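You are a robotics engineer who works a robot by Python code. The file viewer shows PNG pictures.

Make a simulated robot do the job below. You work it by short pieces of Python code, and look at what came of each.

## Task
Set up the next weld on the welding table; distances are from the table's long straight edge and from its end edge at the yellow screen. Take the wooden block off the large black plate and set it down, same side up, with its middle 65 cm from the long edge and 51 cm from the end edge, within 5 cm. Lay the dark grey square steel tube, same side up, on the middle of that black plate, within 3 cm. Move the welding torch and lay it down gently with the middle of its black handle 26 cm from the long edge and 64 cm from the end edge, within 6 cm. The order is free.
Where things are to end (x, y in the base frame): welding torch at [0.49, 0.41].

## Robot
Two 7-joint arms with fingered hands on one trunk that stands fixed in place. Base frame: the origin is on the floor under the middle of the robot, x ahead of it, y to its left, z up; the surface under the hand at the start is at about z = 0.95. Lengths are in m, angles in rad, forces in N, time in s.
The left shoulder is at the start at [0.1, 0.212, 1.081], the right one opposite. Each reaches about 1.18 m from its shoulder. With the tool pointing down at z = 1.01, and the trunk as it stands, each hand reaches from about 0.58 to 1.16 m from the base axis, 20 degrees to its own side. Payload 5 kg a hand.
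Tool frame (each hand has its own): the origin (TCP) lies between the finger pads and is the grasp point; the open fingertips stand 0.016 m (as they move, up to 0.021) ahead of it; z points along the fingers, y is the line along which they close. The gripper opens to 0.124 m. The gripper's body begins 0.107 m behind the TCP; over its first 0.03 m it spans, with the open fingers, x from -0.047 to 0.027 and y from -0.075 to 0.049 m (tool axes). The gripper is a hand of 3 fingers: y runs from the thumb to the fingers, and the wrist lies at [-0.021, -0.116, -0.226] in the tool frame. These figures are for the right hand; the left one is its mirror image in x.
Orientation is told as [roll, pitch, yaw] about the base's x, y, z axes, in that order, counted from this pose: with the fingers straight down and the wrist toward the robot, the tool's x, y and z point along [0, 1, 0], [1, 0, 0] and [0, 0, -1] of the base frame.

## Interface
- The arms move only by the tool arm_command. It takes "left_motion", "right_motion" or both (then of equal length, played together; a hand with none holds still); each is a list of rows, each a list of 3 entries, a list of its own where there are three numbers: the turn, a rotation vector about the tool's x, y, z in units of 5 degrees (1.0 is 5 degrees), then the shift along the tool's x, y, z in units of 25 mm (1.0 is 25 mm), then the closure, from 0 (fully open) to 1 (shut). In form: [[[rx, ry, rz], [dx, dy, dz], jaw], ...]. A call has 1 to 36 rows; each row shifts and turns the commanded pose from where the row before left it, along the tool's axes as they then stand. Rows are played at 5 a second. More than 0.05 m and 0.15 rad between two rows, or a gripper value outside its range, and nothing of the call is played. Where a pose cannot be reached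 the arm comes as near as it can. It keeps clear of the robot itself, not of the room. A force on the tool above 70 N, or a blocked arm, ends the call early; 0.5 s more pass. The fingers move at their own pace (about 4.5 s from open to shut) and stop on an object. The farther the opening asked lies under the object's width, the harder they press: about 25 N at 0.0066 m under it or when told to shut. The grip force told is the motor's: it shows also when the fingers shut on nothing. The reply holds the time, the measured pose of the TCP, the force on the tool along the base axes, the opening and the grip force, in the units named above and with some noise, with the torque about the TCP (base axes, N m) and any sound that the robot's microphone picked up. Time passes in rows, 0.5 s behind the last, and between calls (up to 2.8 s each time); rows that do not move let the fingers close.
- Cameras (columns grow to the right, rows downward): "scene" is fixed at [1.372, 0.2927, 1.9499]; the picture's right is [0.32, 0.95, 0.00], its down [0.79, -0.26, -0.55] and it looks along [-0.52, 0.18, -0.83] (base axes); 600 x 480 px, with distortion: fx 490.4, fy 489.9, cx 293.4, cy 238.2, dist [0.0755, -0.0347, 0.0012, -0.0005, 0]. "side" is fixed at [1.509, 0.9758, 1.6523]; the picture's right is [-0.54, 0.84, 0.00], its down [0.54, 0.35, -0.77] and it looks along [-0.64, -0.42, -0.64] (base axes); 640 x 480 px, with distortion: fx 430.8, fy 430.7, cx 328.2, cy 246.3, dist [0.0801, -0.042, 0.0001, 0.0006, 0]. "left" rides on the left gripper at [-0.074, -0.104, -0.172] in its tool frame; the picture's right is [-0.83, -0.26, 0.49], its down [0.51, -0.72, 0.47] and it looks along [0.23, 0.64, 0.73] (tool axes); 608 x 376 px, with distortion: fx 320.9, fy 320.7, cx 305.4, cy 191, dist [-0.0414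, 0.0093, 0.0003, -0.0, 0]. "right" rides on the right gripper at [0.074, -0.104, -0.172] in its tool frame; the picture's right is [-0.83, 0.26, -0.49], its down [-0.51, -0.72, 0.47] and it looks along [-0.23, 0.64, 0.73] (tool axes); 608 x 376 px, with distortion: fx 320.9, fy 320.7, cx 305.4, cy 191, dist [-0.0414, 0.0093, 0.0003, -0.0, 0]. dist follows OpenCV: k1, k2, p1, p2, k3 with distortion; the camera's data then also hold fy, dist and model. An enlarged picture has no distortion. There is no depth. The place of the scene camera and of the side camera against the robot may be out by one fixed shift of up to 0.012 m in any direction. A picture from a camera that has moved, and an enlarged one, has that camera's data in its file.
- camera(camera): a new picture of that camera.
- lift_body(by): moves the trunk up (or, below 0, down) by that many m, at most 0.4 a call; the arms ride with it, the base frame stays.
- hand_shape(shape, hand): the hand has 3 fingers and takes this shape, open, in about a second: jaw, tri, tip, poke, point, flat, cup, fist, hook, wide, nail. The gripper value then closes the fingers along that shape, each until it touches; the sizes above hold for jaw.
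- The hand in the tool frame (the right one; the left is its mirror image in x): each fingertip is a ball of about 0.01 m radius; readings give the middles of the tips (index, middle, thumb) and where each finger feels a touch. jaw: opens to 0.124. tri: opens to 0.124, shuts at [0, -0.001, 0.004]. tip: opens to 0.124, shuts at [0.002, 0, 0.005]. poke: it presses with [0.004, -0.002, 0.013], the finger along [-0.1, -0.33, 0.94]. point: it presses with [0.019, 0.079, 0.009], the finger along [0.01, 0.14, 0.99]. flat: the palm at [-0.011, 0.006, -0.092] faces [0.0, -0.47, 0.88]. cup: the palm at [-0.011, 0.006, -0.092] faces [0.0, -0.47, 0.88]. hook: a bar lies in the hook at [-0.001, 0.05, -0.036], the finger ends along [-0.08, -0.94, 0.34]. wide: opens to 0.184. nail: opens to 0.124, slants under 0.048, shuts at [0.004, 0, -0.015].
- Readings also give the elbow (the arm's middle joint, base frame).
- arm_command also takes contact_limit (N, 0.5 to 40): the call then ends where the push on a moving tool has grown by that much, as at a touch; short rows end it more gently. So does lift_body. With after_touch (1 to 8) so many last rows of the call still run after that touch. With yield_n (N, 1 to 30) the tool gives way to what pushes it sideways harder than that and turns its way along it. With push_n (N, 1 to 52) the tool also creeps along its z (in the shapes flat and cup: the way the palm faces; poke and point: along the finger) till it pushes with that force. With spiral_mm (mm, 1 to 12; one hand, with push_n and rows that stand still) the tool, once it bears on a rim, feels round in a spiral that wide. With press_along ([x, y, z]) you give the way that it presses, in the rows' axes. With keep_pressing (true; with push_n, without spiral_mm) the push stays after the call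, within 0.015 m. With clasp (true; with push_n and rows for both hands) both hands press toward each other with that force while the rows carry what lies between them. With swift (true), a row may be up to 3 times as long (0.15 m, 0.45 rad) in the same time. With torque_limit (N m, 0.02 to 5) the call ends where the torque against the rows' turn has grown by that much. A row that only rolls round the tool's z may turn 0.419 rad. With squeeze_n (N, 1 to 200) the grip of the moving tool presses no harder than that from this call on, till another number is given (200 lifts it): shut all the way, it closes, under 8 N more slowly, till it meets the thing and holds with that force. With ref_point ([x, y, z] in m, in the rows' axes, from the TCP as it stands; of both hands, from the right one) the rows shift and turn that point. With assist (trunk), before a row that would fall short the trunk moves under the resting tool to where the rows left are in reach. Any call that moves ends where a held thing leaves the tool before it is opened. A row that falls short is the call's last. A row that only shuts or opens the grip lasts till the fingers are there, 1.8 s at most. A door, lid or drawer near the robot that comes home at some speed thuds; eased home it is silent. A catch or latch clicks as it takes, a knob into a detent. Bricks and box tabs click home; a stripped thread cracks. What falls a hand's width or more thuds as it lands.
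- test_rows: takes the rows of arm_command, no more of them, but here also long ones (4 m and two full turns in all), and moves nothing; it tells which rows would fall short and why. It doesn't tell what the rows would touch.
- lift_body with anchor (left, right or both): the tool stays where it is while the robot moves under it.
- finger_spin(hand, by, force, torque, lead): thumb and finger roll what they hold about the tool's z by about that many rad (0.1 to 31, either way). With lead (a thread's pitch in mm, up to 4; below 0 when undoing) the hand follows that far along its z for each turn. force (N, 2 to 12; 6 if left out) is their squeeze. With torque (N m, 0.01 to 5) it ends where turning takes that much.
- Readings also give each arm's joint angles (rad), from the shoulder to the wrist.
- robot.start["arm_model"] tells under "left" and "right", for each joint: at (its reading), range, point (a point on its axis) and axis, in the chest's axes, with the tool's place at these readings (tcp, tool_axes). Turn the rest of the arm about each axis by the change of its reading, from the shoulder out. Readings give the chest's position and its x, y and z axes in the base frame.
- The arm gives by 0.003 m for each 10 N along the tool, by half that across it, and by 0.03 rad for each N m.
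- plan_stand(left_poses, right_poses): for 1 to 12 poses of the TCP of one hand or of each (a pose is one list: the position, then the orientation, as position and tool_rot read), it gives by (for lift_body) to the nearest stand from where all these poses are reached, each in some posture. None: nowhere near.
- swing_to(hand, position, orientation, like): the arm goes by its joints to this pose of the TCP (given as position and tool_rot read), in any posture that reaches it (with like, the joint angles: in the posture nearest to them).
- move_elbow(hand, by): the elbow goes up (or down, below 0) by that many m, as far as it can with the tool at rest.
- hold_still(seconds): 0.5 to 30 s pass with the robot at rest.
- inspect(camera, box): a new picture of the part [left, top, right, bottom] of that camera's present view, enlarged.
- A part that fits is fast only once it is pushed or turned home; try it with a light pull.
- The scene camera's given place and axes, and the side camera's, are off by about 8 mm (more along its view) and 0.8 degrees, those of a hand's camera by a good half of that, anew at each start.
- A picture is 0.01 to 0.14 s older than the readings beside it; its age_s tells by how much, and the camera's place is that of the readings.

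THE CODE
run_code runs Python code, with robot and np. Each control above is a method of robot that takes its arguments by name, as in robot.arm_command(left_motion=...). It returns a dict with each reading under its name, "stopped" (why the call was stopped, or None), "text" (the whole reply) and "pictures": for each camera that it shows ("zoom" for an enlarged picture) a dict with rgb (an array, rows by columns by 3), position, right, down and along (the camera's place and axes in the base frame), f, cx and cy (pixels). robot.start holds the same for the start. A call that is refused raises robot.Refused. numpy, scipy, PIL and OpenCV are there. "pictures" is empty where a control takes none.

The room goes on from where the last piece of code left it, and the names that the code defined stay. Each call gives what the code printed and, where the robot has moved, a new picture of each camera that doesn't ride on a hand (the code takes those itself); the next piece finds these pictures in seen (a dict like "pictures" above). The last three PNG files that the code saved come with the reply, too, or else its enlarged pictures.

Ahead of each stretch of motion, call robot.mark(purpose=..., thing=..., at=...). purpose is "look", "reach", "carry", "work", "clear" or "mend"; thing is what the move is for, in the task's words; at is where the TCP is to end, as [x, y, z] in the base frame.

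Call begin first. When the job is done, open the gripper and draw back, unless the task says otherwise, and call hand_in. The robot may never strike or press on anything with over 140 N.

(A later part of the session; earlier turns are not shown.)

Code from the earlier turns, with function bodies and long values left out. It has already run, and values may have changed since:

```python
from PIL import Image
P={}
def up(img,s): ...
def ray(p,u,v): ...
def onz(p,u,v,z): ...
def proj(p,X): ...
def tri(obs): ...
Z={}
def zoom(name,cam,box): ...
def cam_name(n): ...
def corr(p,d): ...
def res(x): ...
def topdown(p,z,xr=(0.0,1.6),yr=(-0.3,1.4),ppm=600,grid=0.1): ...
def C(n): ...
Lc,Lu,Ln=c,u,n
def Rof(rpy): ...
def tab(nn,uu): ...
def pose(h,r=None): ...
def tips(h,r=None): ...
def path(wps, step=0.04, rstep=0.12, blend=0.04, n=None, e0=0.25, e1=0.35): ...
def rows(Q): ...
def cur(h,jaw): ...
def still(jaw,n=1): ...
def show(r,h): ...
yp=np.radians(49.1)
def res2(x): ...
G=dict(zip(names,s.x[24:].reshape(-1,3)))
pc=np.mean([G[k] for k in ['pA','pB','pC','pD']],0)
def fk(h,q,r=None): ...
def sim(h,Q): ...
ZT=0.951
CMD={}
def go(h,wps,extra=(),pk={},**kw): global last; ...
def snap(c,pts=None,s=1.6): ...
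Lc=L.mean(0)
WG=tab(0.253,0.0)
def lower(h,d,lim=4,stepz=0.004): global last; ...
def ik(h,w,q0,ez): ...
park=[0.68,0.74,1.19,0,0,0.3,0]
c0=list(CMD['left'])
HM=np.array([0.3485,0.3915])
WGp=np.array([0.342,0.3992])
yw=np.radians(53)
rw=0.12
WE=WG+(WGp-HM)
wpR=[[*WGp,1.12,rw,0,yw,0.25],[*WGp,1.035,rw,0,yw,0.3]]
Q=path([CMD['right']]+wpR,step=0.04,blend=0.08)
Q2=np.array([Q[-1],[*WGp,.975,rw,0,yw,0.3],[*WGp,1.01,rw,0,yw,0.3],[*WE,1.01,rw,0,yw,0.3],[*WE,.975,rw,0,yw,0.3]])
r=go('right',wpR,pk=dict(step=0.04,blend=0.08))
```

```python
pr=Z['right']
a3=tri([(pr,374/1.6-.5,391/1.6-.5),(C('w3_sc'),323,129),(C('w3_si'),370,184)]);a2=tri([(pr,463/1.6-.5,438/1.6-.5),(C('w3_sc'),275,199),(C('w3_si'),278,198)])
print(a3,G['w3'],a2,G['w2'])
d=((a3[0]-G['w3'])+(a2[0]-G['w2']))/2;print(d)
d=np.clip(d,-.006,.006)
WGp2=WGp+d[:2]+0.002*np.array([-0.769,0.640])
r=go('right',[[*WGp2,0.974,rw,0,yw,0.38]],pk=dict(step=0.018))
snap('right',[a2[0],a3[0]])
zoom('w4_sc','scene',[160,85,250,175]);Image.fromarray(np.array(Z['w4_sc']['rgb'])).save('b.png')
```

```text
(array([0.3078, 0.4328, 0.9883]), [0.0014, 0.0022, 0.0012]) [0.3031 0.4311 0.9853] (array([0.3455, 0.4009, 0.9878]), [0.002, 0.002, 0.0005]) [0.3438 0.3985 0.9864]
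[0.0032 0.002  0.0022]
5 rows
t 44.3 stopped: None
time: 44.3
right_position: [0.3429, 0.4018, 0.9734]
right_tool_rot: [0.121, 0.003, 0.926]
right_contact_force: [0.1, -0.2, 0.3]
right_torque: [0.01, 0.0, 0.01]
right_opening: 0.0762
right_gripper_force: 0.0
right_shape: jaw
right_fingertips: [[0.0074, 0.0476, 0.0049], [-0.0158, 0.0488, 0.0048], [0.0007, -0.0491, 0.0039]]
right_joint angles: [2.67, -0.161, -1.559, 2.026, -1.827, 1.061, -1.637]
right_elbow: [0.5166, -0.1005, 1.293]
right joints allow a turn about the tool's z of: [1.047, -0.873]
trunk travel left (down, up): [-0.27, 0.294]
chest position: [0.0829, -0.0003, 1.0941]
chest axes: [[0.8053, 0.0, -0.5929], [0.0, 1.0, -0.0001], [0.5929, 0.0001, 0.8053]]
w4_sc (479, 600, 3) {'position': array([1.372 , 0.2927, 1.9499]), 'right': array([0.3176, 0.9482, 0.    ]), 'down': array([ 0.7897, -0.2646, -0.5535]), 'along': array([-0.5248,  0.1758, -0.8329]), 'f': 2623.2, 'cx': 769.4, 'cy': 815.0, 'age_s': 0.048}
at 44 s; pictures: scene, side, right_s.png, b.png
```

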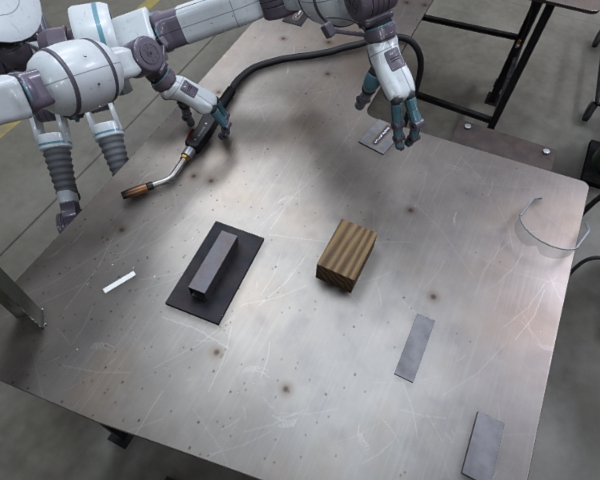

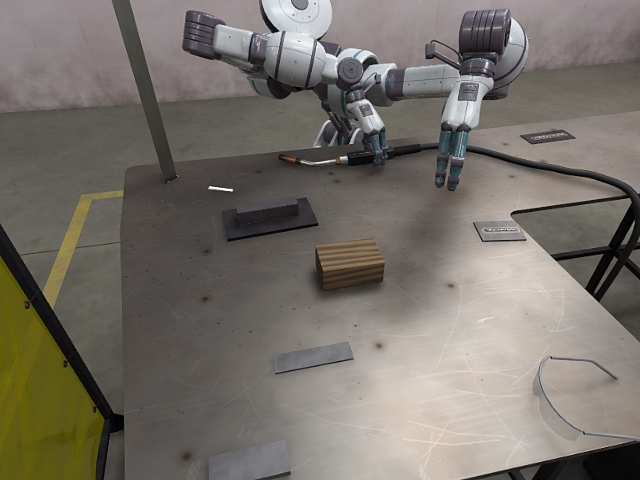

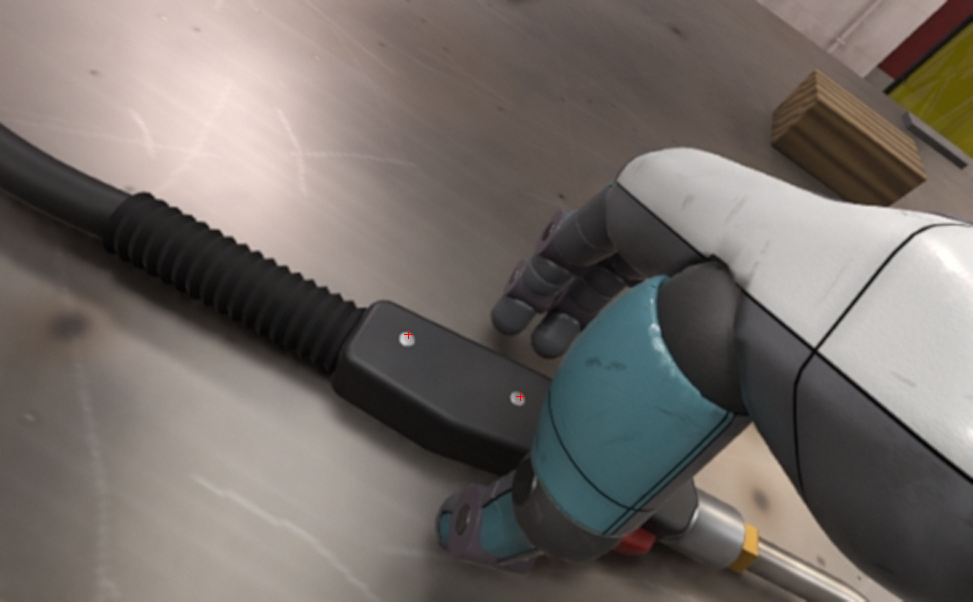

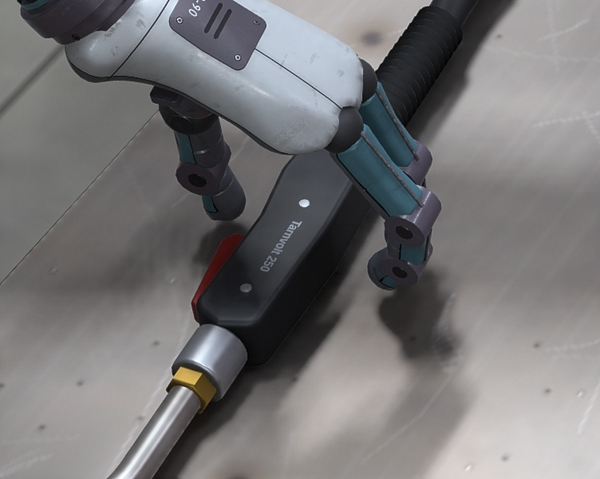

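```python
ax=np.array([-np.sin(yw),np.cos(yw)])
th=onz(C('w4_sc'),224,200,0.9695);tg=onz(C('w4_sc'),238,235,0.977)
gap=(th-tg)[:2]@ax-0.011;print(th,tips('right')[2],tg,gap)
if gap>0.012:
    r=robot.arm_command(right_motion=still(1.0),squeeze_n=25);last=r;CMD['right'][6]=1.0;show(r,'right')
    snap('right',[a2[0],a3[0]])
    zoom('w4_sc','scene',[160,85,250,175]);Image.fromarray(np.array(Z['w4_sc']['rgb'])).save('b.png')
```

```text
[0.3108 0.3614 0.9695] [0.3125 0.3632 0.9698] [0.3462 0.3623 0.977 ] 0.01675855373403421
t 46.8 stopped: None
time: 46.8
right_position: [0.3427, 0.4013, 0.973]
right_tool_rot: [0.12, 0.002, 0.924]
right_contact_force: [-1.0, -2.2, -0.6]
right_mean force: [-0.32, -0.41, -0.05]
right_torque: [-0.01, 0.02, -0.01]
right_opening: 0.0341
right_gripper_force: 25.5
right_shape: jaw
right_fingertips: [[0.009, 0.0236, 0.0054], [-0.016, 0.0247, 0.0051], [-0.0004, -0.0306, 0.0038]]
right_touch: [[0.008, 0.0177, 0.0039], [-0.0147, 0.0185, 0.0046], [-0.0005, -0.0228, 0.0043]]
right_joint angles: [2.67, -0.161, -1.559, 2.028, -1.827, 1.063, -1.635]
right_elbow: [0.5166, -0.1005, 1.293]
right joints allow a turn about the tool's z of: [1.047, -0.873]
trunk travel left (down, up): [-0.27, 0.294]
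chest position: [0.0829, -0.0005, 1.094]
chest axes: [[0.8053, 0.0, -0.5929], [0.0, 1.0, 0.0001], [0.5929, -0.0001, 0.8053]]
w4_sc (479, 600, 3) {'position': array([1.372 , 0.2927, 1.9499]), 'right': array([0.3176, 0.9482, 0.    ]), 'down': array([ 0.7897, -0.2646, -0.5535]), 'along': array([-0.5248,  0.1758, -0.8329]), 'f': 2623.2, 'cx': 769.4, 'cy': 815.0, 'age_s': 0.103}
at 47 s; pictures: scene, side, right_s.png, b.png
```

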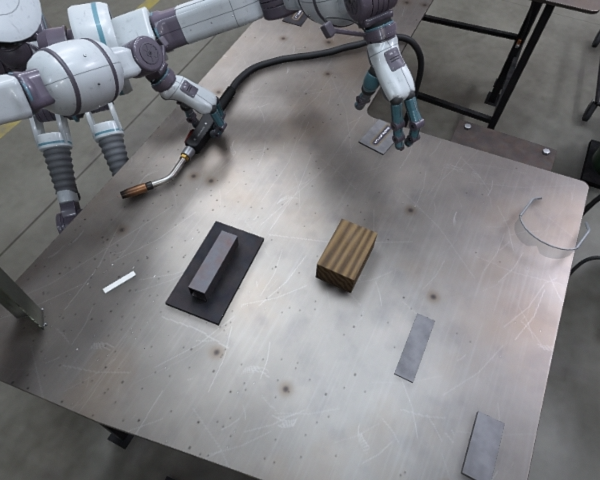

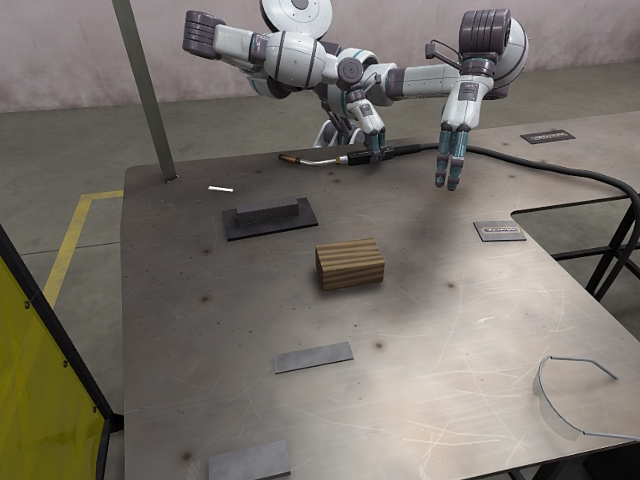

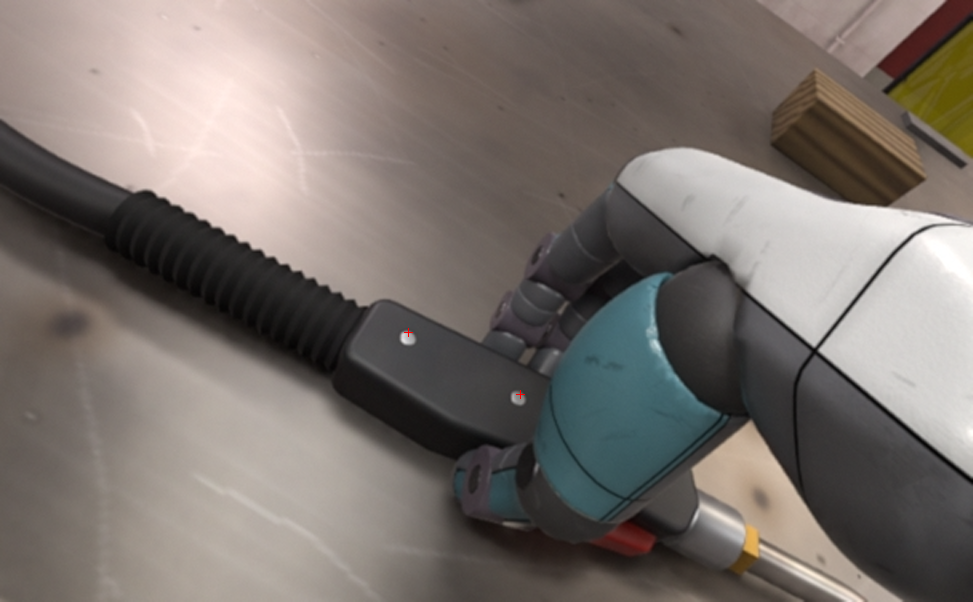

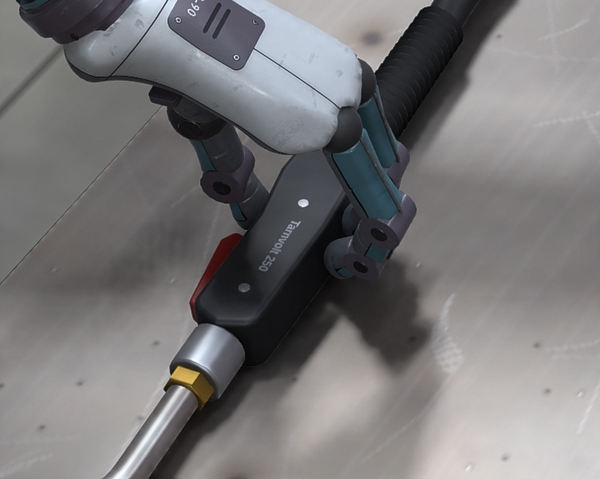

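```python
WE=WG+(WGp2-(HM+d[:2]))+np.array([-0.002,0.0]);print(WE)
robot.mark(purpose='carry',thing='welding torch',at=[float(WE[0]),float(WE[1]),0.974])
mid=WGp2+(WE-WGp2)*0.25
r=go('right',[[*WGp2,1.0,rw,0,yw,1],[*mid,1.008,rw,0,yw,1]],pk=dict(step=0.012,blend=0.018))
snap('right')
zoom('w5_si','side',[270,100,470,220]);Image.fromarray(np.array(Z['w5_si']['rgb'])).save('b.png')
```

```text
[0.4973 0.415 ]
7 rows
t 48.4 stopped: None
time: 48.4
right_position: [0.3817, 0.4052, 1.0077]
right_tool_rot: [0.116, 0.005, 0.927]
right_contact_force: [0.1, 0.5, -7.9]
right_torque: [-0.1, -0.07, 0.02]
right_opening: 0.0326
right_gripper_force: 24.6
right_shape: jaw
right_fingertips: [[0.0086, 0.0248, 0.0049], [-0.016, 0.0247, 0.0051], [-0.0004, -0.0306, 0.0038]]
right_touch: [[0.0088, 0.0185, 0.0043], [-0.015, 0.0178, 0.0049], [0.0002, -0.0226, 0.0041]]
right_joint angles: [2.67, -0.119, -1.527, 1.953, -1.747, 1.068, -1.775]
right_elbow: [0.5202, -0.1209, 1.2911]
right joints allow a turn about the tool's z of: [1.047, -0.873]
trunk travel left (down, up): [-0.27, 0.294]
chest position: [0.0833, -0.0, 1.0939]
chest axes: [[0.805, -0.0002, -0.5932], [0.0, 1.0, -0.0004], [0.5932, 0.0003, 0.805]]
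w5_si (480, 640, 3) {'position': array([1.509 , 0.9758, 1.6523]), 'right': array([-0.5431,  0.8396,  0.    ]), 'down': array([ 0.5402,  0.3494, -0.7656]), 'along': array([-0.6428, -0.4158, -0.6434]), 'f': 1387.9, 'cx': 187.1, 'cy': 515.4, 'age_s': 0.066}
at 48 s; pictures: scene, side, right_s.png, b.png
```

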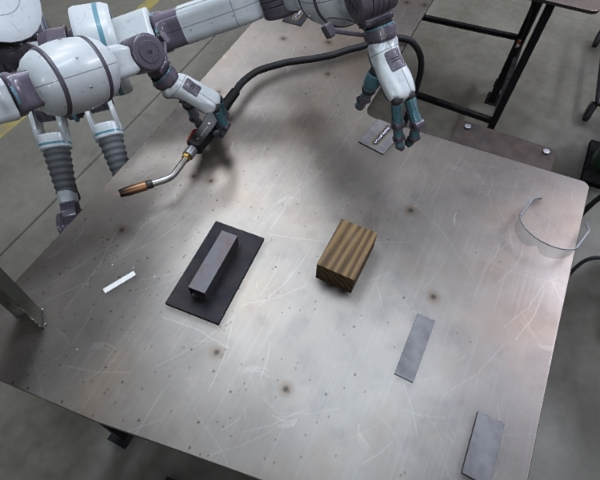

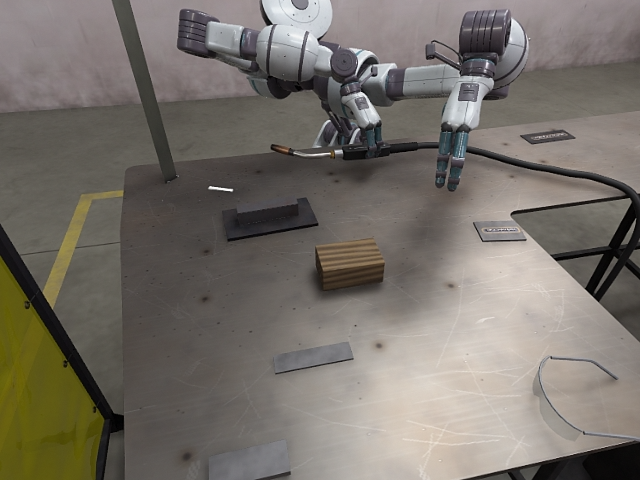

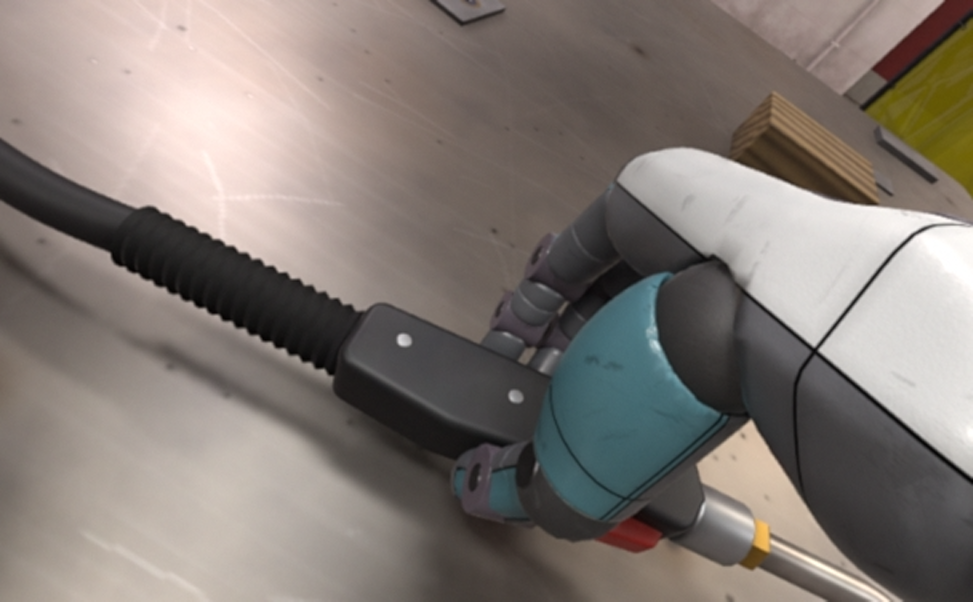

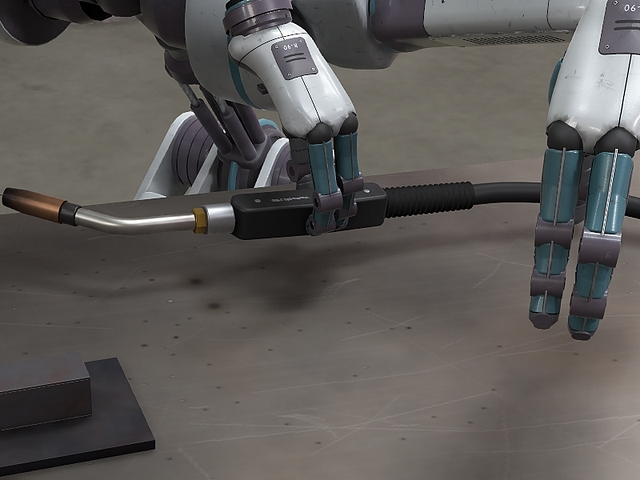

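```python
r=go('right',[[*WE,1.008,rw,0,yw,1],[*WE,0.992,rw,0,yw,1]],pk=dict(step=0.016,blend=0.03))
snap('right')
zoom('w6_si','side',[220,110,440,240]);Image.fromarray(np.array(Z['w6_si']['rgb'])).save('b.png')
zoom('w6_sc','scene',[90,100,300,300]);Image.fromarray(np.array(Z['w6_sc']['rgb'])).save('c.png')
```

```text
11 rows
t 51.0 stopped: None
time: 51.0
right_position: [0.4972, 0.4152, 0.9906]
right_tool_rot: [0.124, 0.001, 0.93]
right_contact_force: [-0.9, 1.9, -7.0]
right_torque: [-0.06, -0.06, 0.09]
right_opening: 0.032
right_gripper_force: 25.4
right_shape: jaw
right_fingertips: [[0.0076, 0.0249, 0.0056], [-0.0162, 0.0263, 0.0047], [-0.001, -0.0295, 0.0035]]
right_touch: [[0.0077, 0.018, 0.0055], [-0.0148, 0.0188, 0.0048], [-0.0011, -0.0238, 0.0041]]
right_joint angles: [2.581, -0.072, -1.597, 1.773, -1.716, 0.99, -2.03]
right_elbow: [0.5438, -0.141, 1.2553]
right joints allow a turn about the tool's z of: [1.396, -0.698]
trunk travel left (down, up): [-0.27, 0.294]
chest position: [0.0838, 0.0017, 1.0926]
chest axes: [[0.8046, -0.0004, -0.5938], [0.0, 1.0, -0.0006], [0.5938, 0.0005, 0.8046]]
w6_si (480, 640, 3) {'position': array([1.509 , 0.9758, 1.6523]), 'right': array([-0.5431,  0.8396,  0.    ]), 'down': array([ 0.5402,  0.3494, -0.7656]), 'along': array([-0.6428, -0.4158, -0.6434]), 'f': 1259.7, 'cx': 314.8, 'cy': 446.8, 'age_s': 0.072}
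w6_sc (479, 600, 3) {'position': array([1.372 , 0.2927, 1.9499]), 'right': array([0.3176, 0.9482, 0.    ]), 'down': array([ 0.7897, -0.2646, -0.5535]), 'along': array([-0.5248,  0.1758, -0.8329]), 'f': 1177.1, 'cx': 533.0, 'cy': 330.4, 'age_s': 0.096}
at 51 s; pictures: scene, side, right_s.png, b.png, c.png
```

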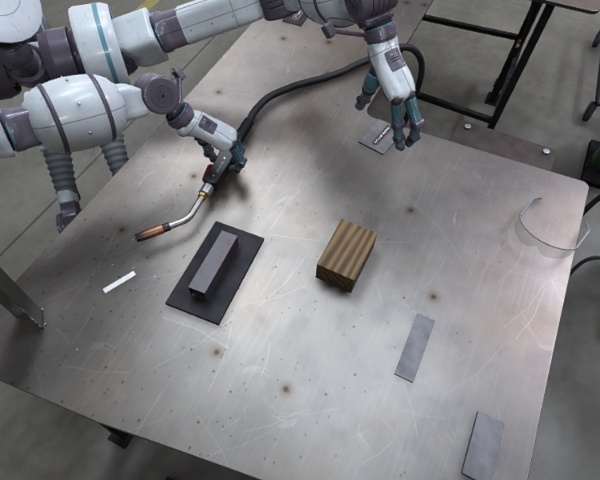

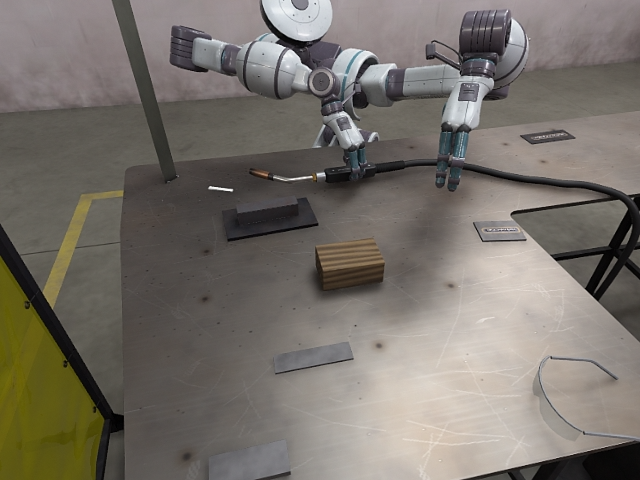

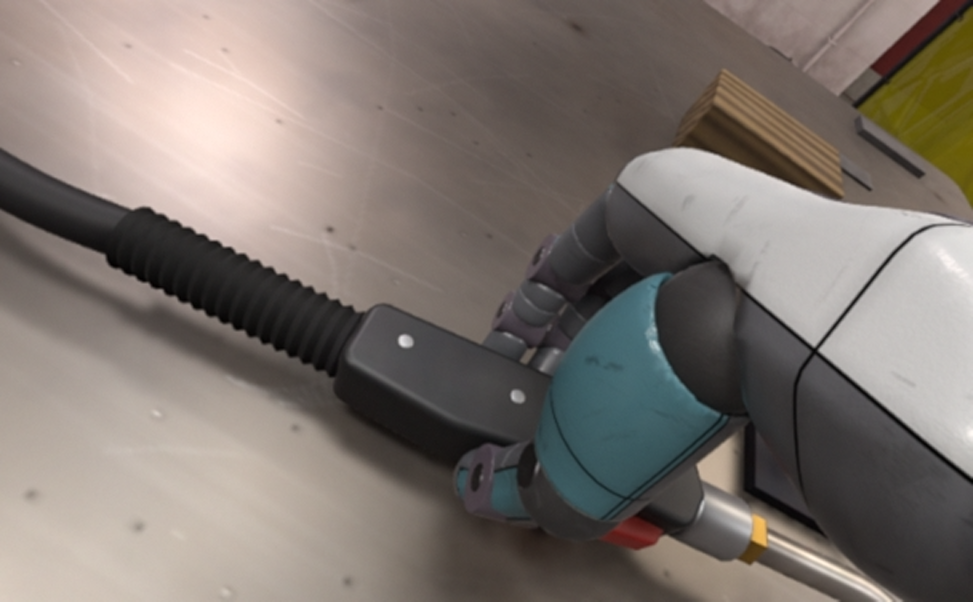

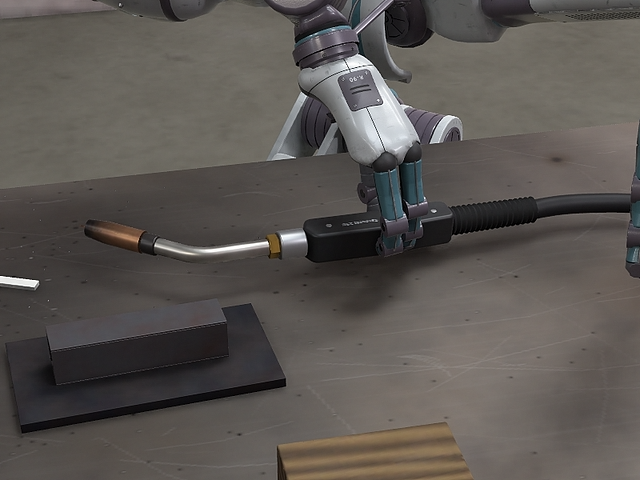

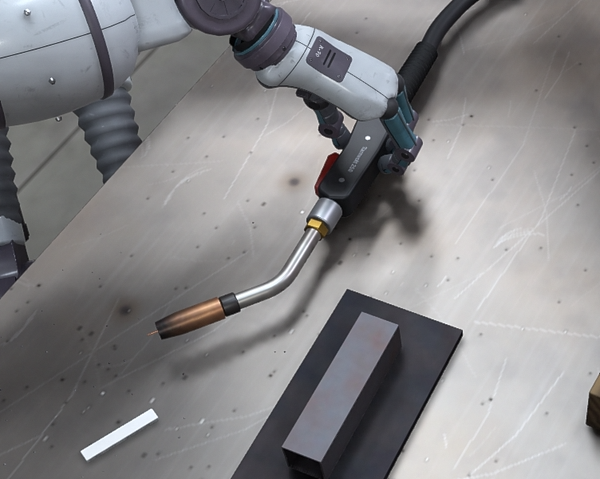

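```python
wt=tri([(C('w6_sc'),147,335),(C('w6_si'),80,226)]);w1=tri([(C('w6_sc'),342,180),(C('w6_si'),329,226)]);print(wt,w1,G['wt'],G['w1'])
rise=last['right_position'][2]-0.973
pitch=float(np.clip((wt[0][2]-G['wt'][2]-rise)/0.31,0,0.06));print(pitch)
a=np.array(CMD['right']);Q=[a]
for i,z in enumerate([0.988,0.984,0.981,0.978,0.976,0.9745,0.973,0.972]):
    b=a.copy();b[2]=z;b[3]=rw+pitch*min(1,(i+1)/5);Q.append(b)
r=robot.arm_command(right_motion=rows(np.array(Q)),contact_limit=7);last=r;show(r,'right')
CMD['right']=list(Q[-1])
if r['stopped']: CMD['right']=cur('right',1.0)
zoom('w6_si','side',[220,110,440,240])
```

```text
(array([0.6748, 0.1502, 0.9972]), [0.0001, 0.0001]) (array([0.5483, 0.3731, 1.0044]), [0.0001, 0.0001]) [0.5156 0.1335 0.9682] [0.3918 0.3571 0.9843]
0.03672791315740688
t 53.0 stopped: None
time: 53.0
right_position: [0.4963, 0.4143, 0.9732]
right_tool_rot: [0.155, -0.006, 0.929]
right_contact_force: [-1.3, -0.3, -1.1]
right_torque: [-0.03, -0.06, 0.07]
right_opening: 0.0321
right_gripper_force: 24.6
right_shape: jaw
right_fingertips: [[0.0076, 0.0249, 0.0056], [-0.0162, 0.0263, 0.0047], [-0.001, -0.0295, 0.0035]]
right_touch: [[0.0078, 0.0176, 0.0051], [-0.0148, 0.0191, 0.0045], [-0.0009, -0.0231, 0.0034]]
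right_joint angles: [2.548, -0.063, -1.613, 1.789, -1.752, 0.96, -2.007]
right_elbow: [0.5479, -0.1452, 1.2406]
right joints allow a turn about the tool's z of: [1.571, -0.524]
trunk travel left (down, up): [-0.27, 0.294]
chest position: [0.0835, 0.0014, 1.0927]
chest axes: [[0.8048, -0.0001, -0.5936], [0.0, 1.0, -0.0002], [0.5936, 0.0002, 0.8048]]
w6_si (480, 640, 3) {'position': array([1.509 , 0.9758, 1.6523]), 'right': array([-0.5431,  0.8396,  0.    ]), 'down': array([ 0.5402,  0.3494, -0.7656]), 'along': array([-0.6428, -0.4158, -0.6434]), 'f': 1259.7, 'cx': 314.8, 'cy': 446.8, 'age_s': 0.076}
at 53 s; pictures: scene, side, 096_zoom.png
```

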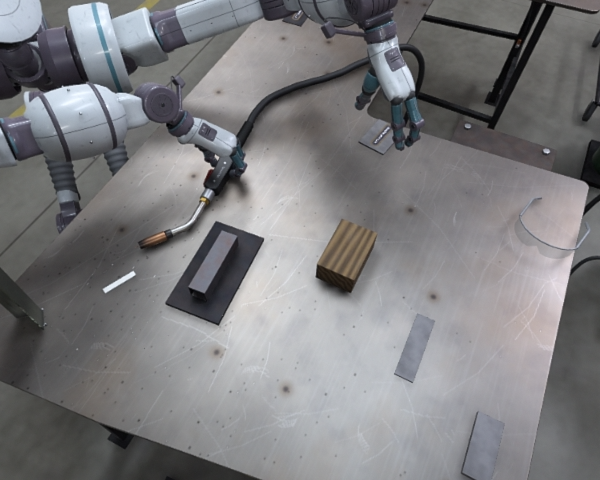

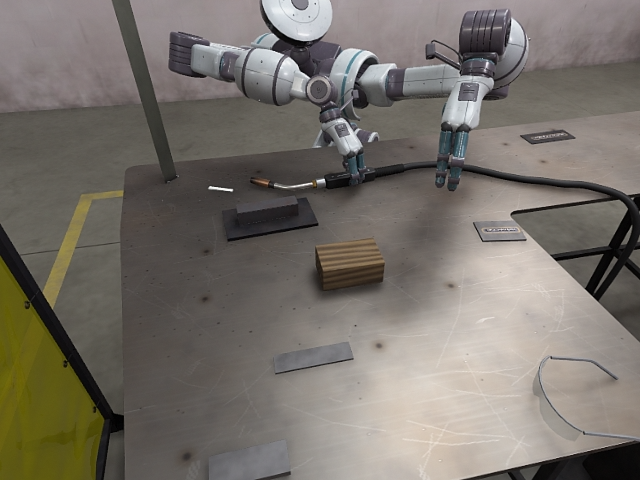

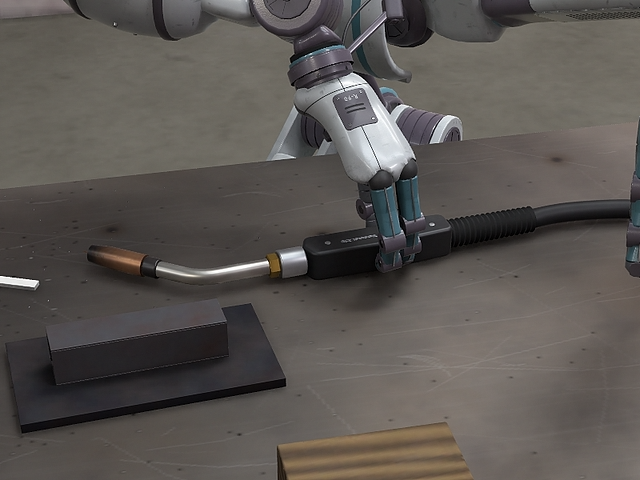

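```python
c0=list(CMD['right']);c0[6]=0.42
end=[0.51,0.33,1.17,0.1,0,0.8,0.0]
Q=path([c0,[c0[0],c0[1],1.09,c0[3],0,yw,0.2],end],step=0.032,blend=0.05)
t=robot.test_rows(right_motion=rows(Q))['text'];print(t)
if t.startswith('every row'):
    robot.mark(purpose='clear',thing='welding torch',at=end[:3])
    r=robot.arm_command(right_motion=still(0.42)+rows(Q));last=r;CMD['right']=list(Q[-1]);show(r,'right')
zoom('f_sc','scene',[120,120,390,335]);zoom('f_si','side',[205,150,405,300])
```

```text
every row is in reach
right fingertips at the last pose, as now bent (base frame): [[0.521, 0.353, 1.165], [0.539, 0.337, 1.163], [0.489, 0.308, 1.165]]
t 58.4 stopped: None
time: 58.4
right_position: [0.511, 0.33, 1.1692]
right_tool_rot: [0.1, -0.001, 0.806]
right_contact_force: [-0.2, -1.2, -0.2]
right_torque: [0.02, 0.04, 0.03]
right_opening: 0.1237
right_gripper_force: 0.1
right_shape: jaw
right_fingertips: [[0.0092, 0.0708, 0.0046], [-0.0161, 0.0712, 0.0046], [-0.0001, -0.0715, 0.0023]]
right_joint angles: [2.71, 0.087, -1.365, 1.768, -1.518, 1.255, -2.094]
right_elbow: [0.5196, -0.2195, 1.3195]
right joints allow a turn about the tool's z of: [1.745, -0.698]
trunk travel left (down, up): [-0.27, 0.294]
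chest position: [0.0838, 0.0012, 1.0927]
chest axes: [[0.8047, -0.0001, -0.5937], [0.0, 1.0, -0.0001], [0.5937, 0.0, 0.8047]]
f_sc (479, 600, 3) {'position': array([1.372 , 0.2927, 1.9499]), 'right': array([0.3176, 0.9482, 0.    ]), 'down': array([ 0.7897, -0.2646, -0.5535]), 'along': array([-0.5248,  0.1758, -0.8329]), 'f': 1095.1, 'cx': 384.2, 'cy': 263.1, 'age_s': 0.065}
f_si (480, 640, 3) {'position': array([1.509 , 0.9758, 1.6523]), 'right': array([-0.5431,  0.8396,  0.    ]), 'down': array([ 0.5402,  0.3494, -0.7656]), 'along': array([-0.6428, -0.4158, -0.6434]), 'f': 1382.2, 'cx': 393.7, 'cy': 307.8, 'age_s': 0.041}
at 58 s; pictures: scene, side, 100_zoom.png, 101_zoom.png
```

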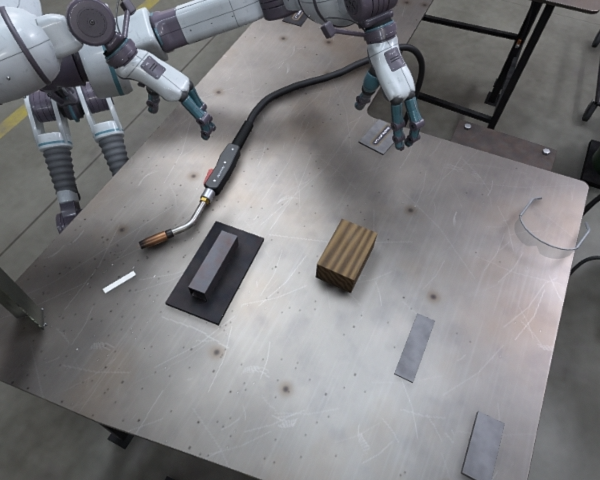

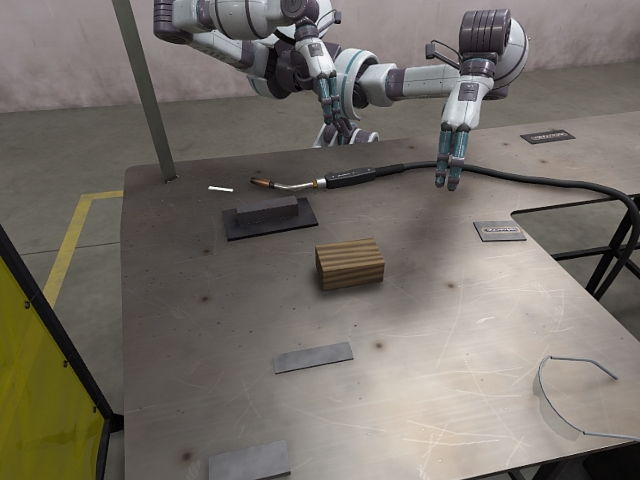

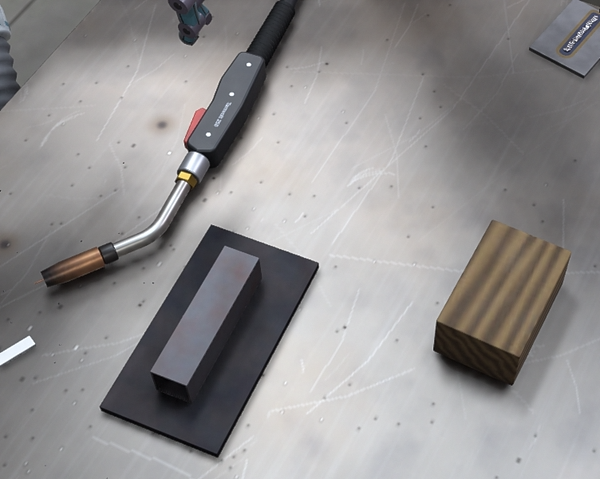

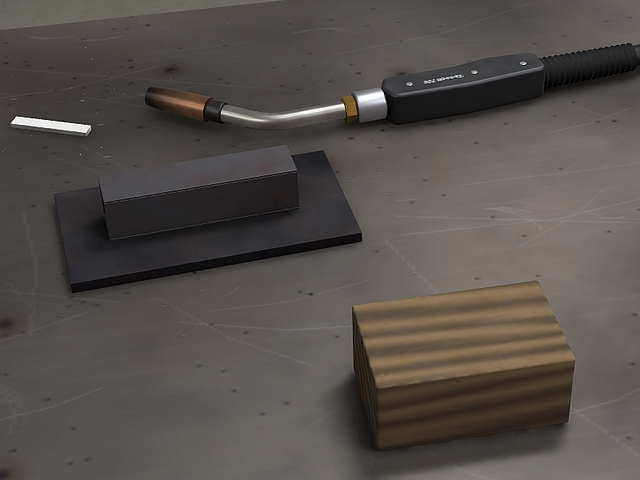

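```python
def T2(a,b): return tri([(C('f_sc'),*a),(C('f_si'),*b)])[0]
blk=np.mean([T2((493,220),(538,281)),T2((571,251),(575,359)),T2((519,357),(377,389)),T2((436,321),(352,306))],0)
tub=np.mean([T2((224,246),(287,146)),T2((259,258),(297,171)),T2((187,386),(105,203)),T2((151,371),(99,177))],0)
pl=np.mean([T2((212,225),(324,151)),T2((319,263),(362,233)),T2((219,454),(71,284)),T2((100,407),(54,193))],0)
s1=T2((208,134),(410,83));s3=T2((249,65),(523,63));hm=(s1+s3)/2
Ee=np.array([onz(C(n),u,v,ZT)[:2] for n,u,v in [('e1_si',95,145),('e1_si',81,295),('e2_si',224,478)]])
def dseg(p):
    return min(np.linalg.norm(p-(a+(b-a)*np.clip((p-a)@(b-a)/((b-a)@(b-a)),0,1))) for a,b in zip(Ee[:-1],Ee[1:]))
for k,v in dict(block=blk,handle=hm).items(): print(k,v,'long',(v[:2]-Lc)@Ln,'end',dseg(v[:2]))
print('tube-plate',tub-pl,'plate moved',pl-pc)
Image.fromarray(np.hstack([np.array(P['scene']['rgb']),np.array(robot.camera(camera='scene')['pictures']['scene']['rgb'])])).save('a.png')
```

```text
block [0.8566 0.6102 1.0112] long 0.6439556359055495 end 0.49301616695041095
handle [0.5025 0.4087 0.9851] long 0.25143258017186687 end 0.6577456276228177
tube-plate [-0.0012 -0.0038  0.038 ] plate moved [0.0007 0.0004 0.0002]
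at 58 s; pictures: a.png
```

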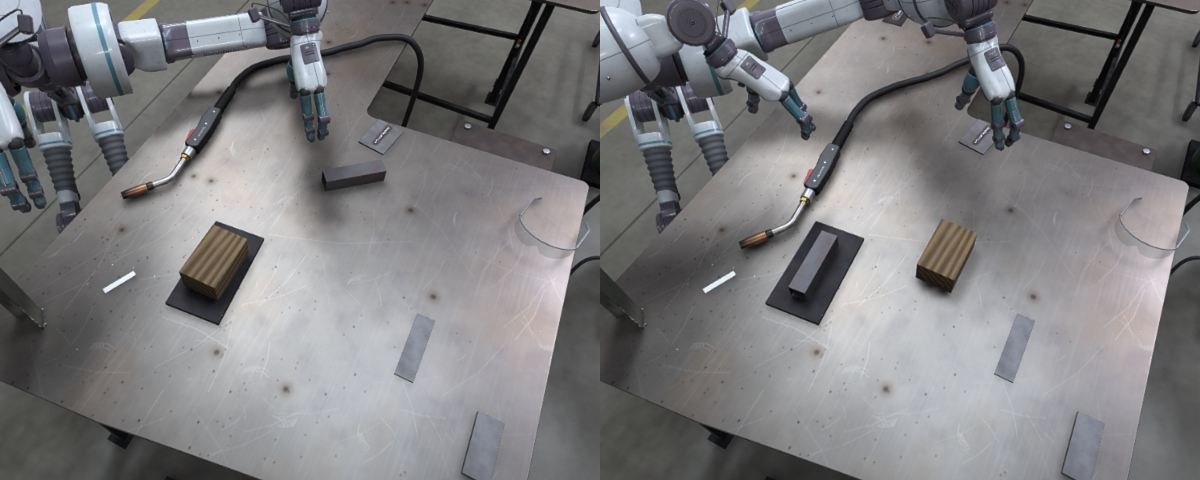

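Request:
hand_in()

```text
Handed in.
```

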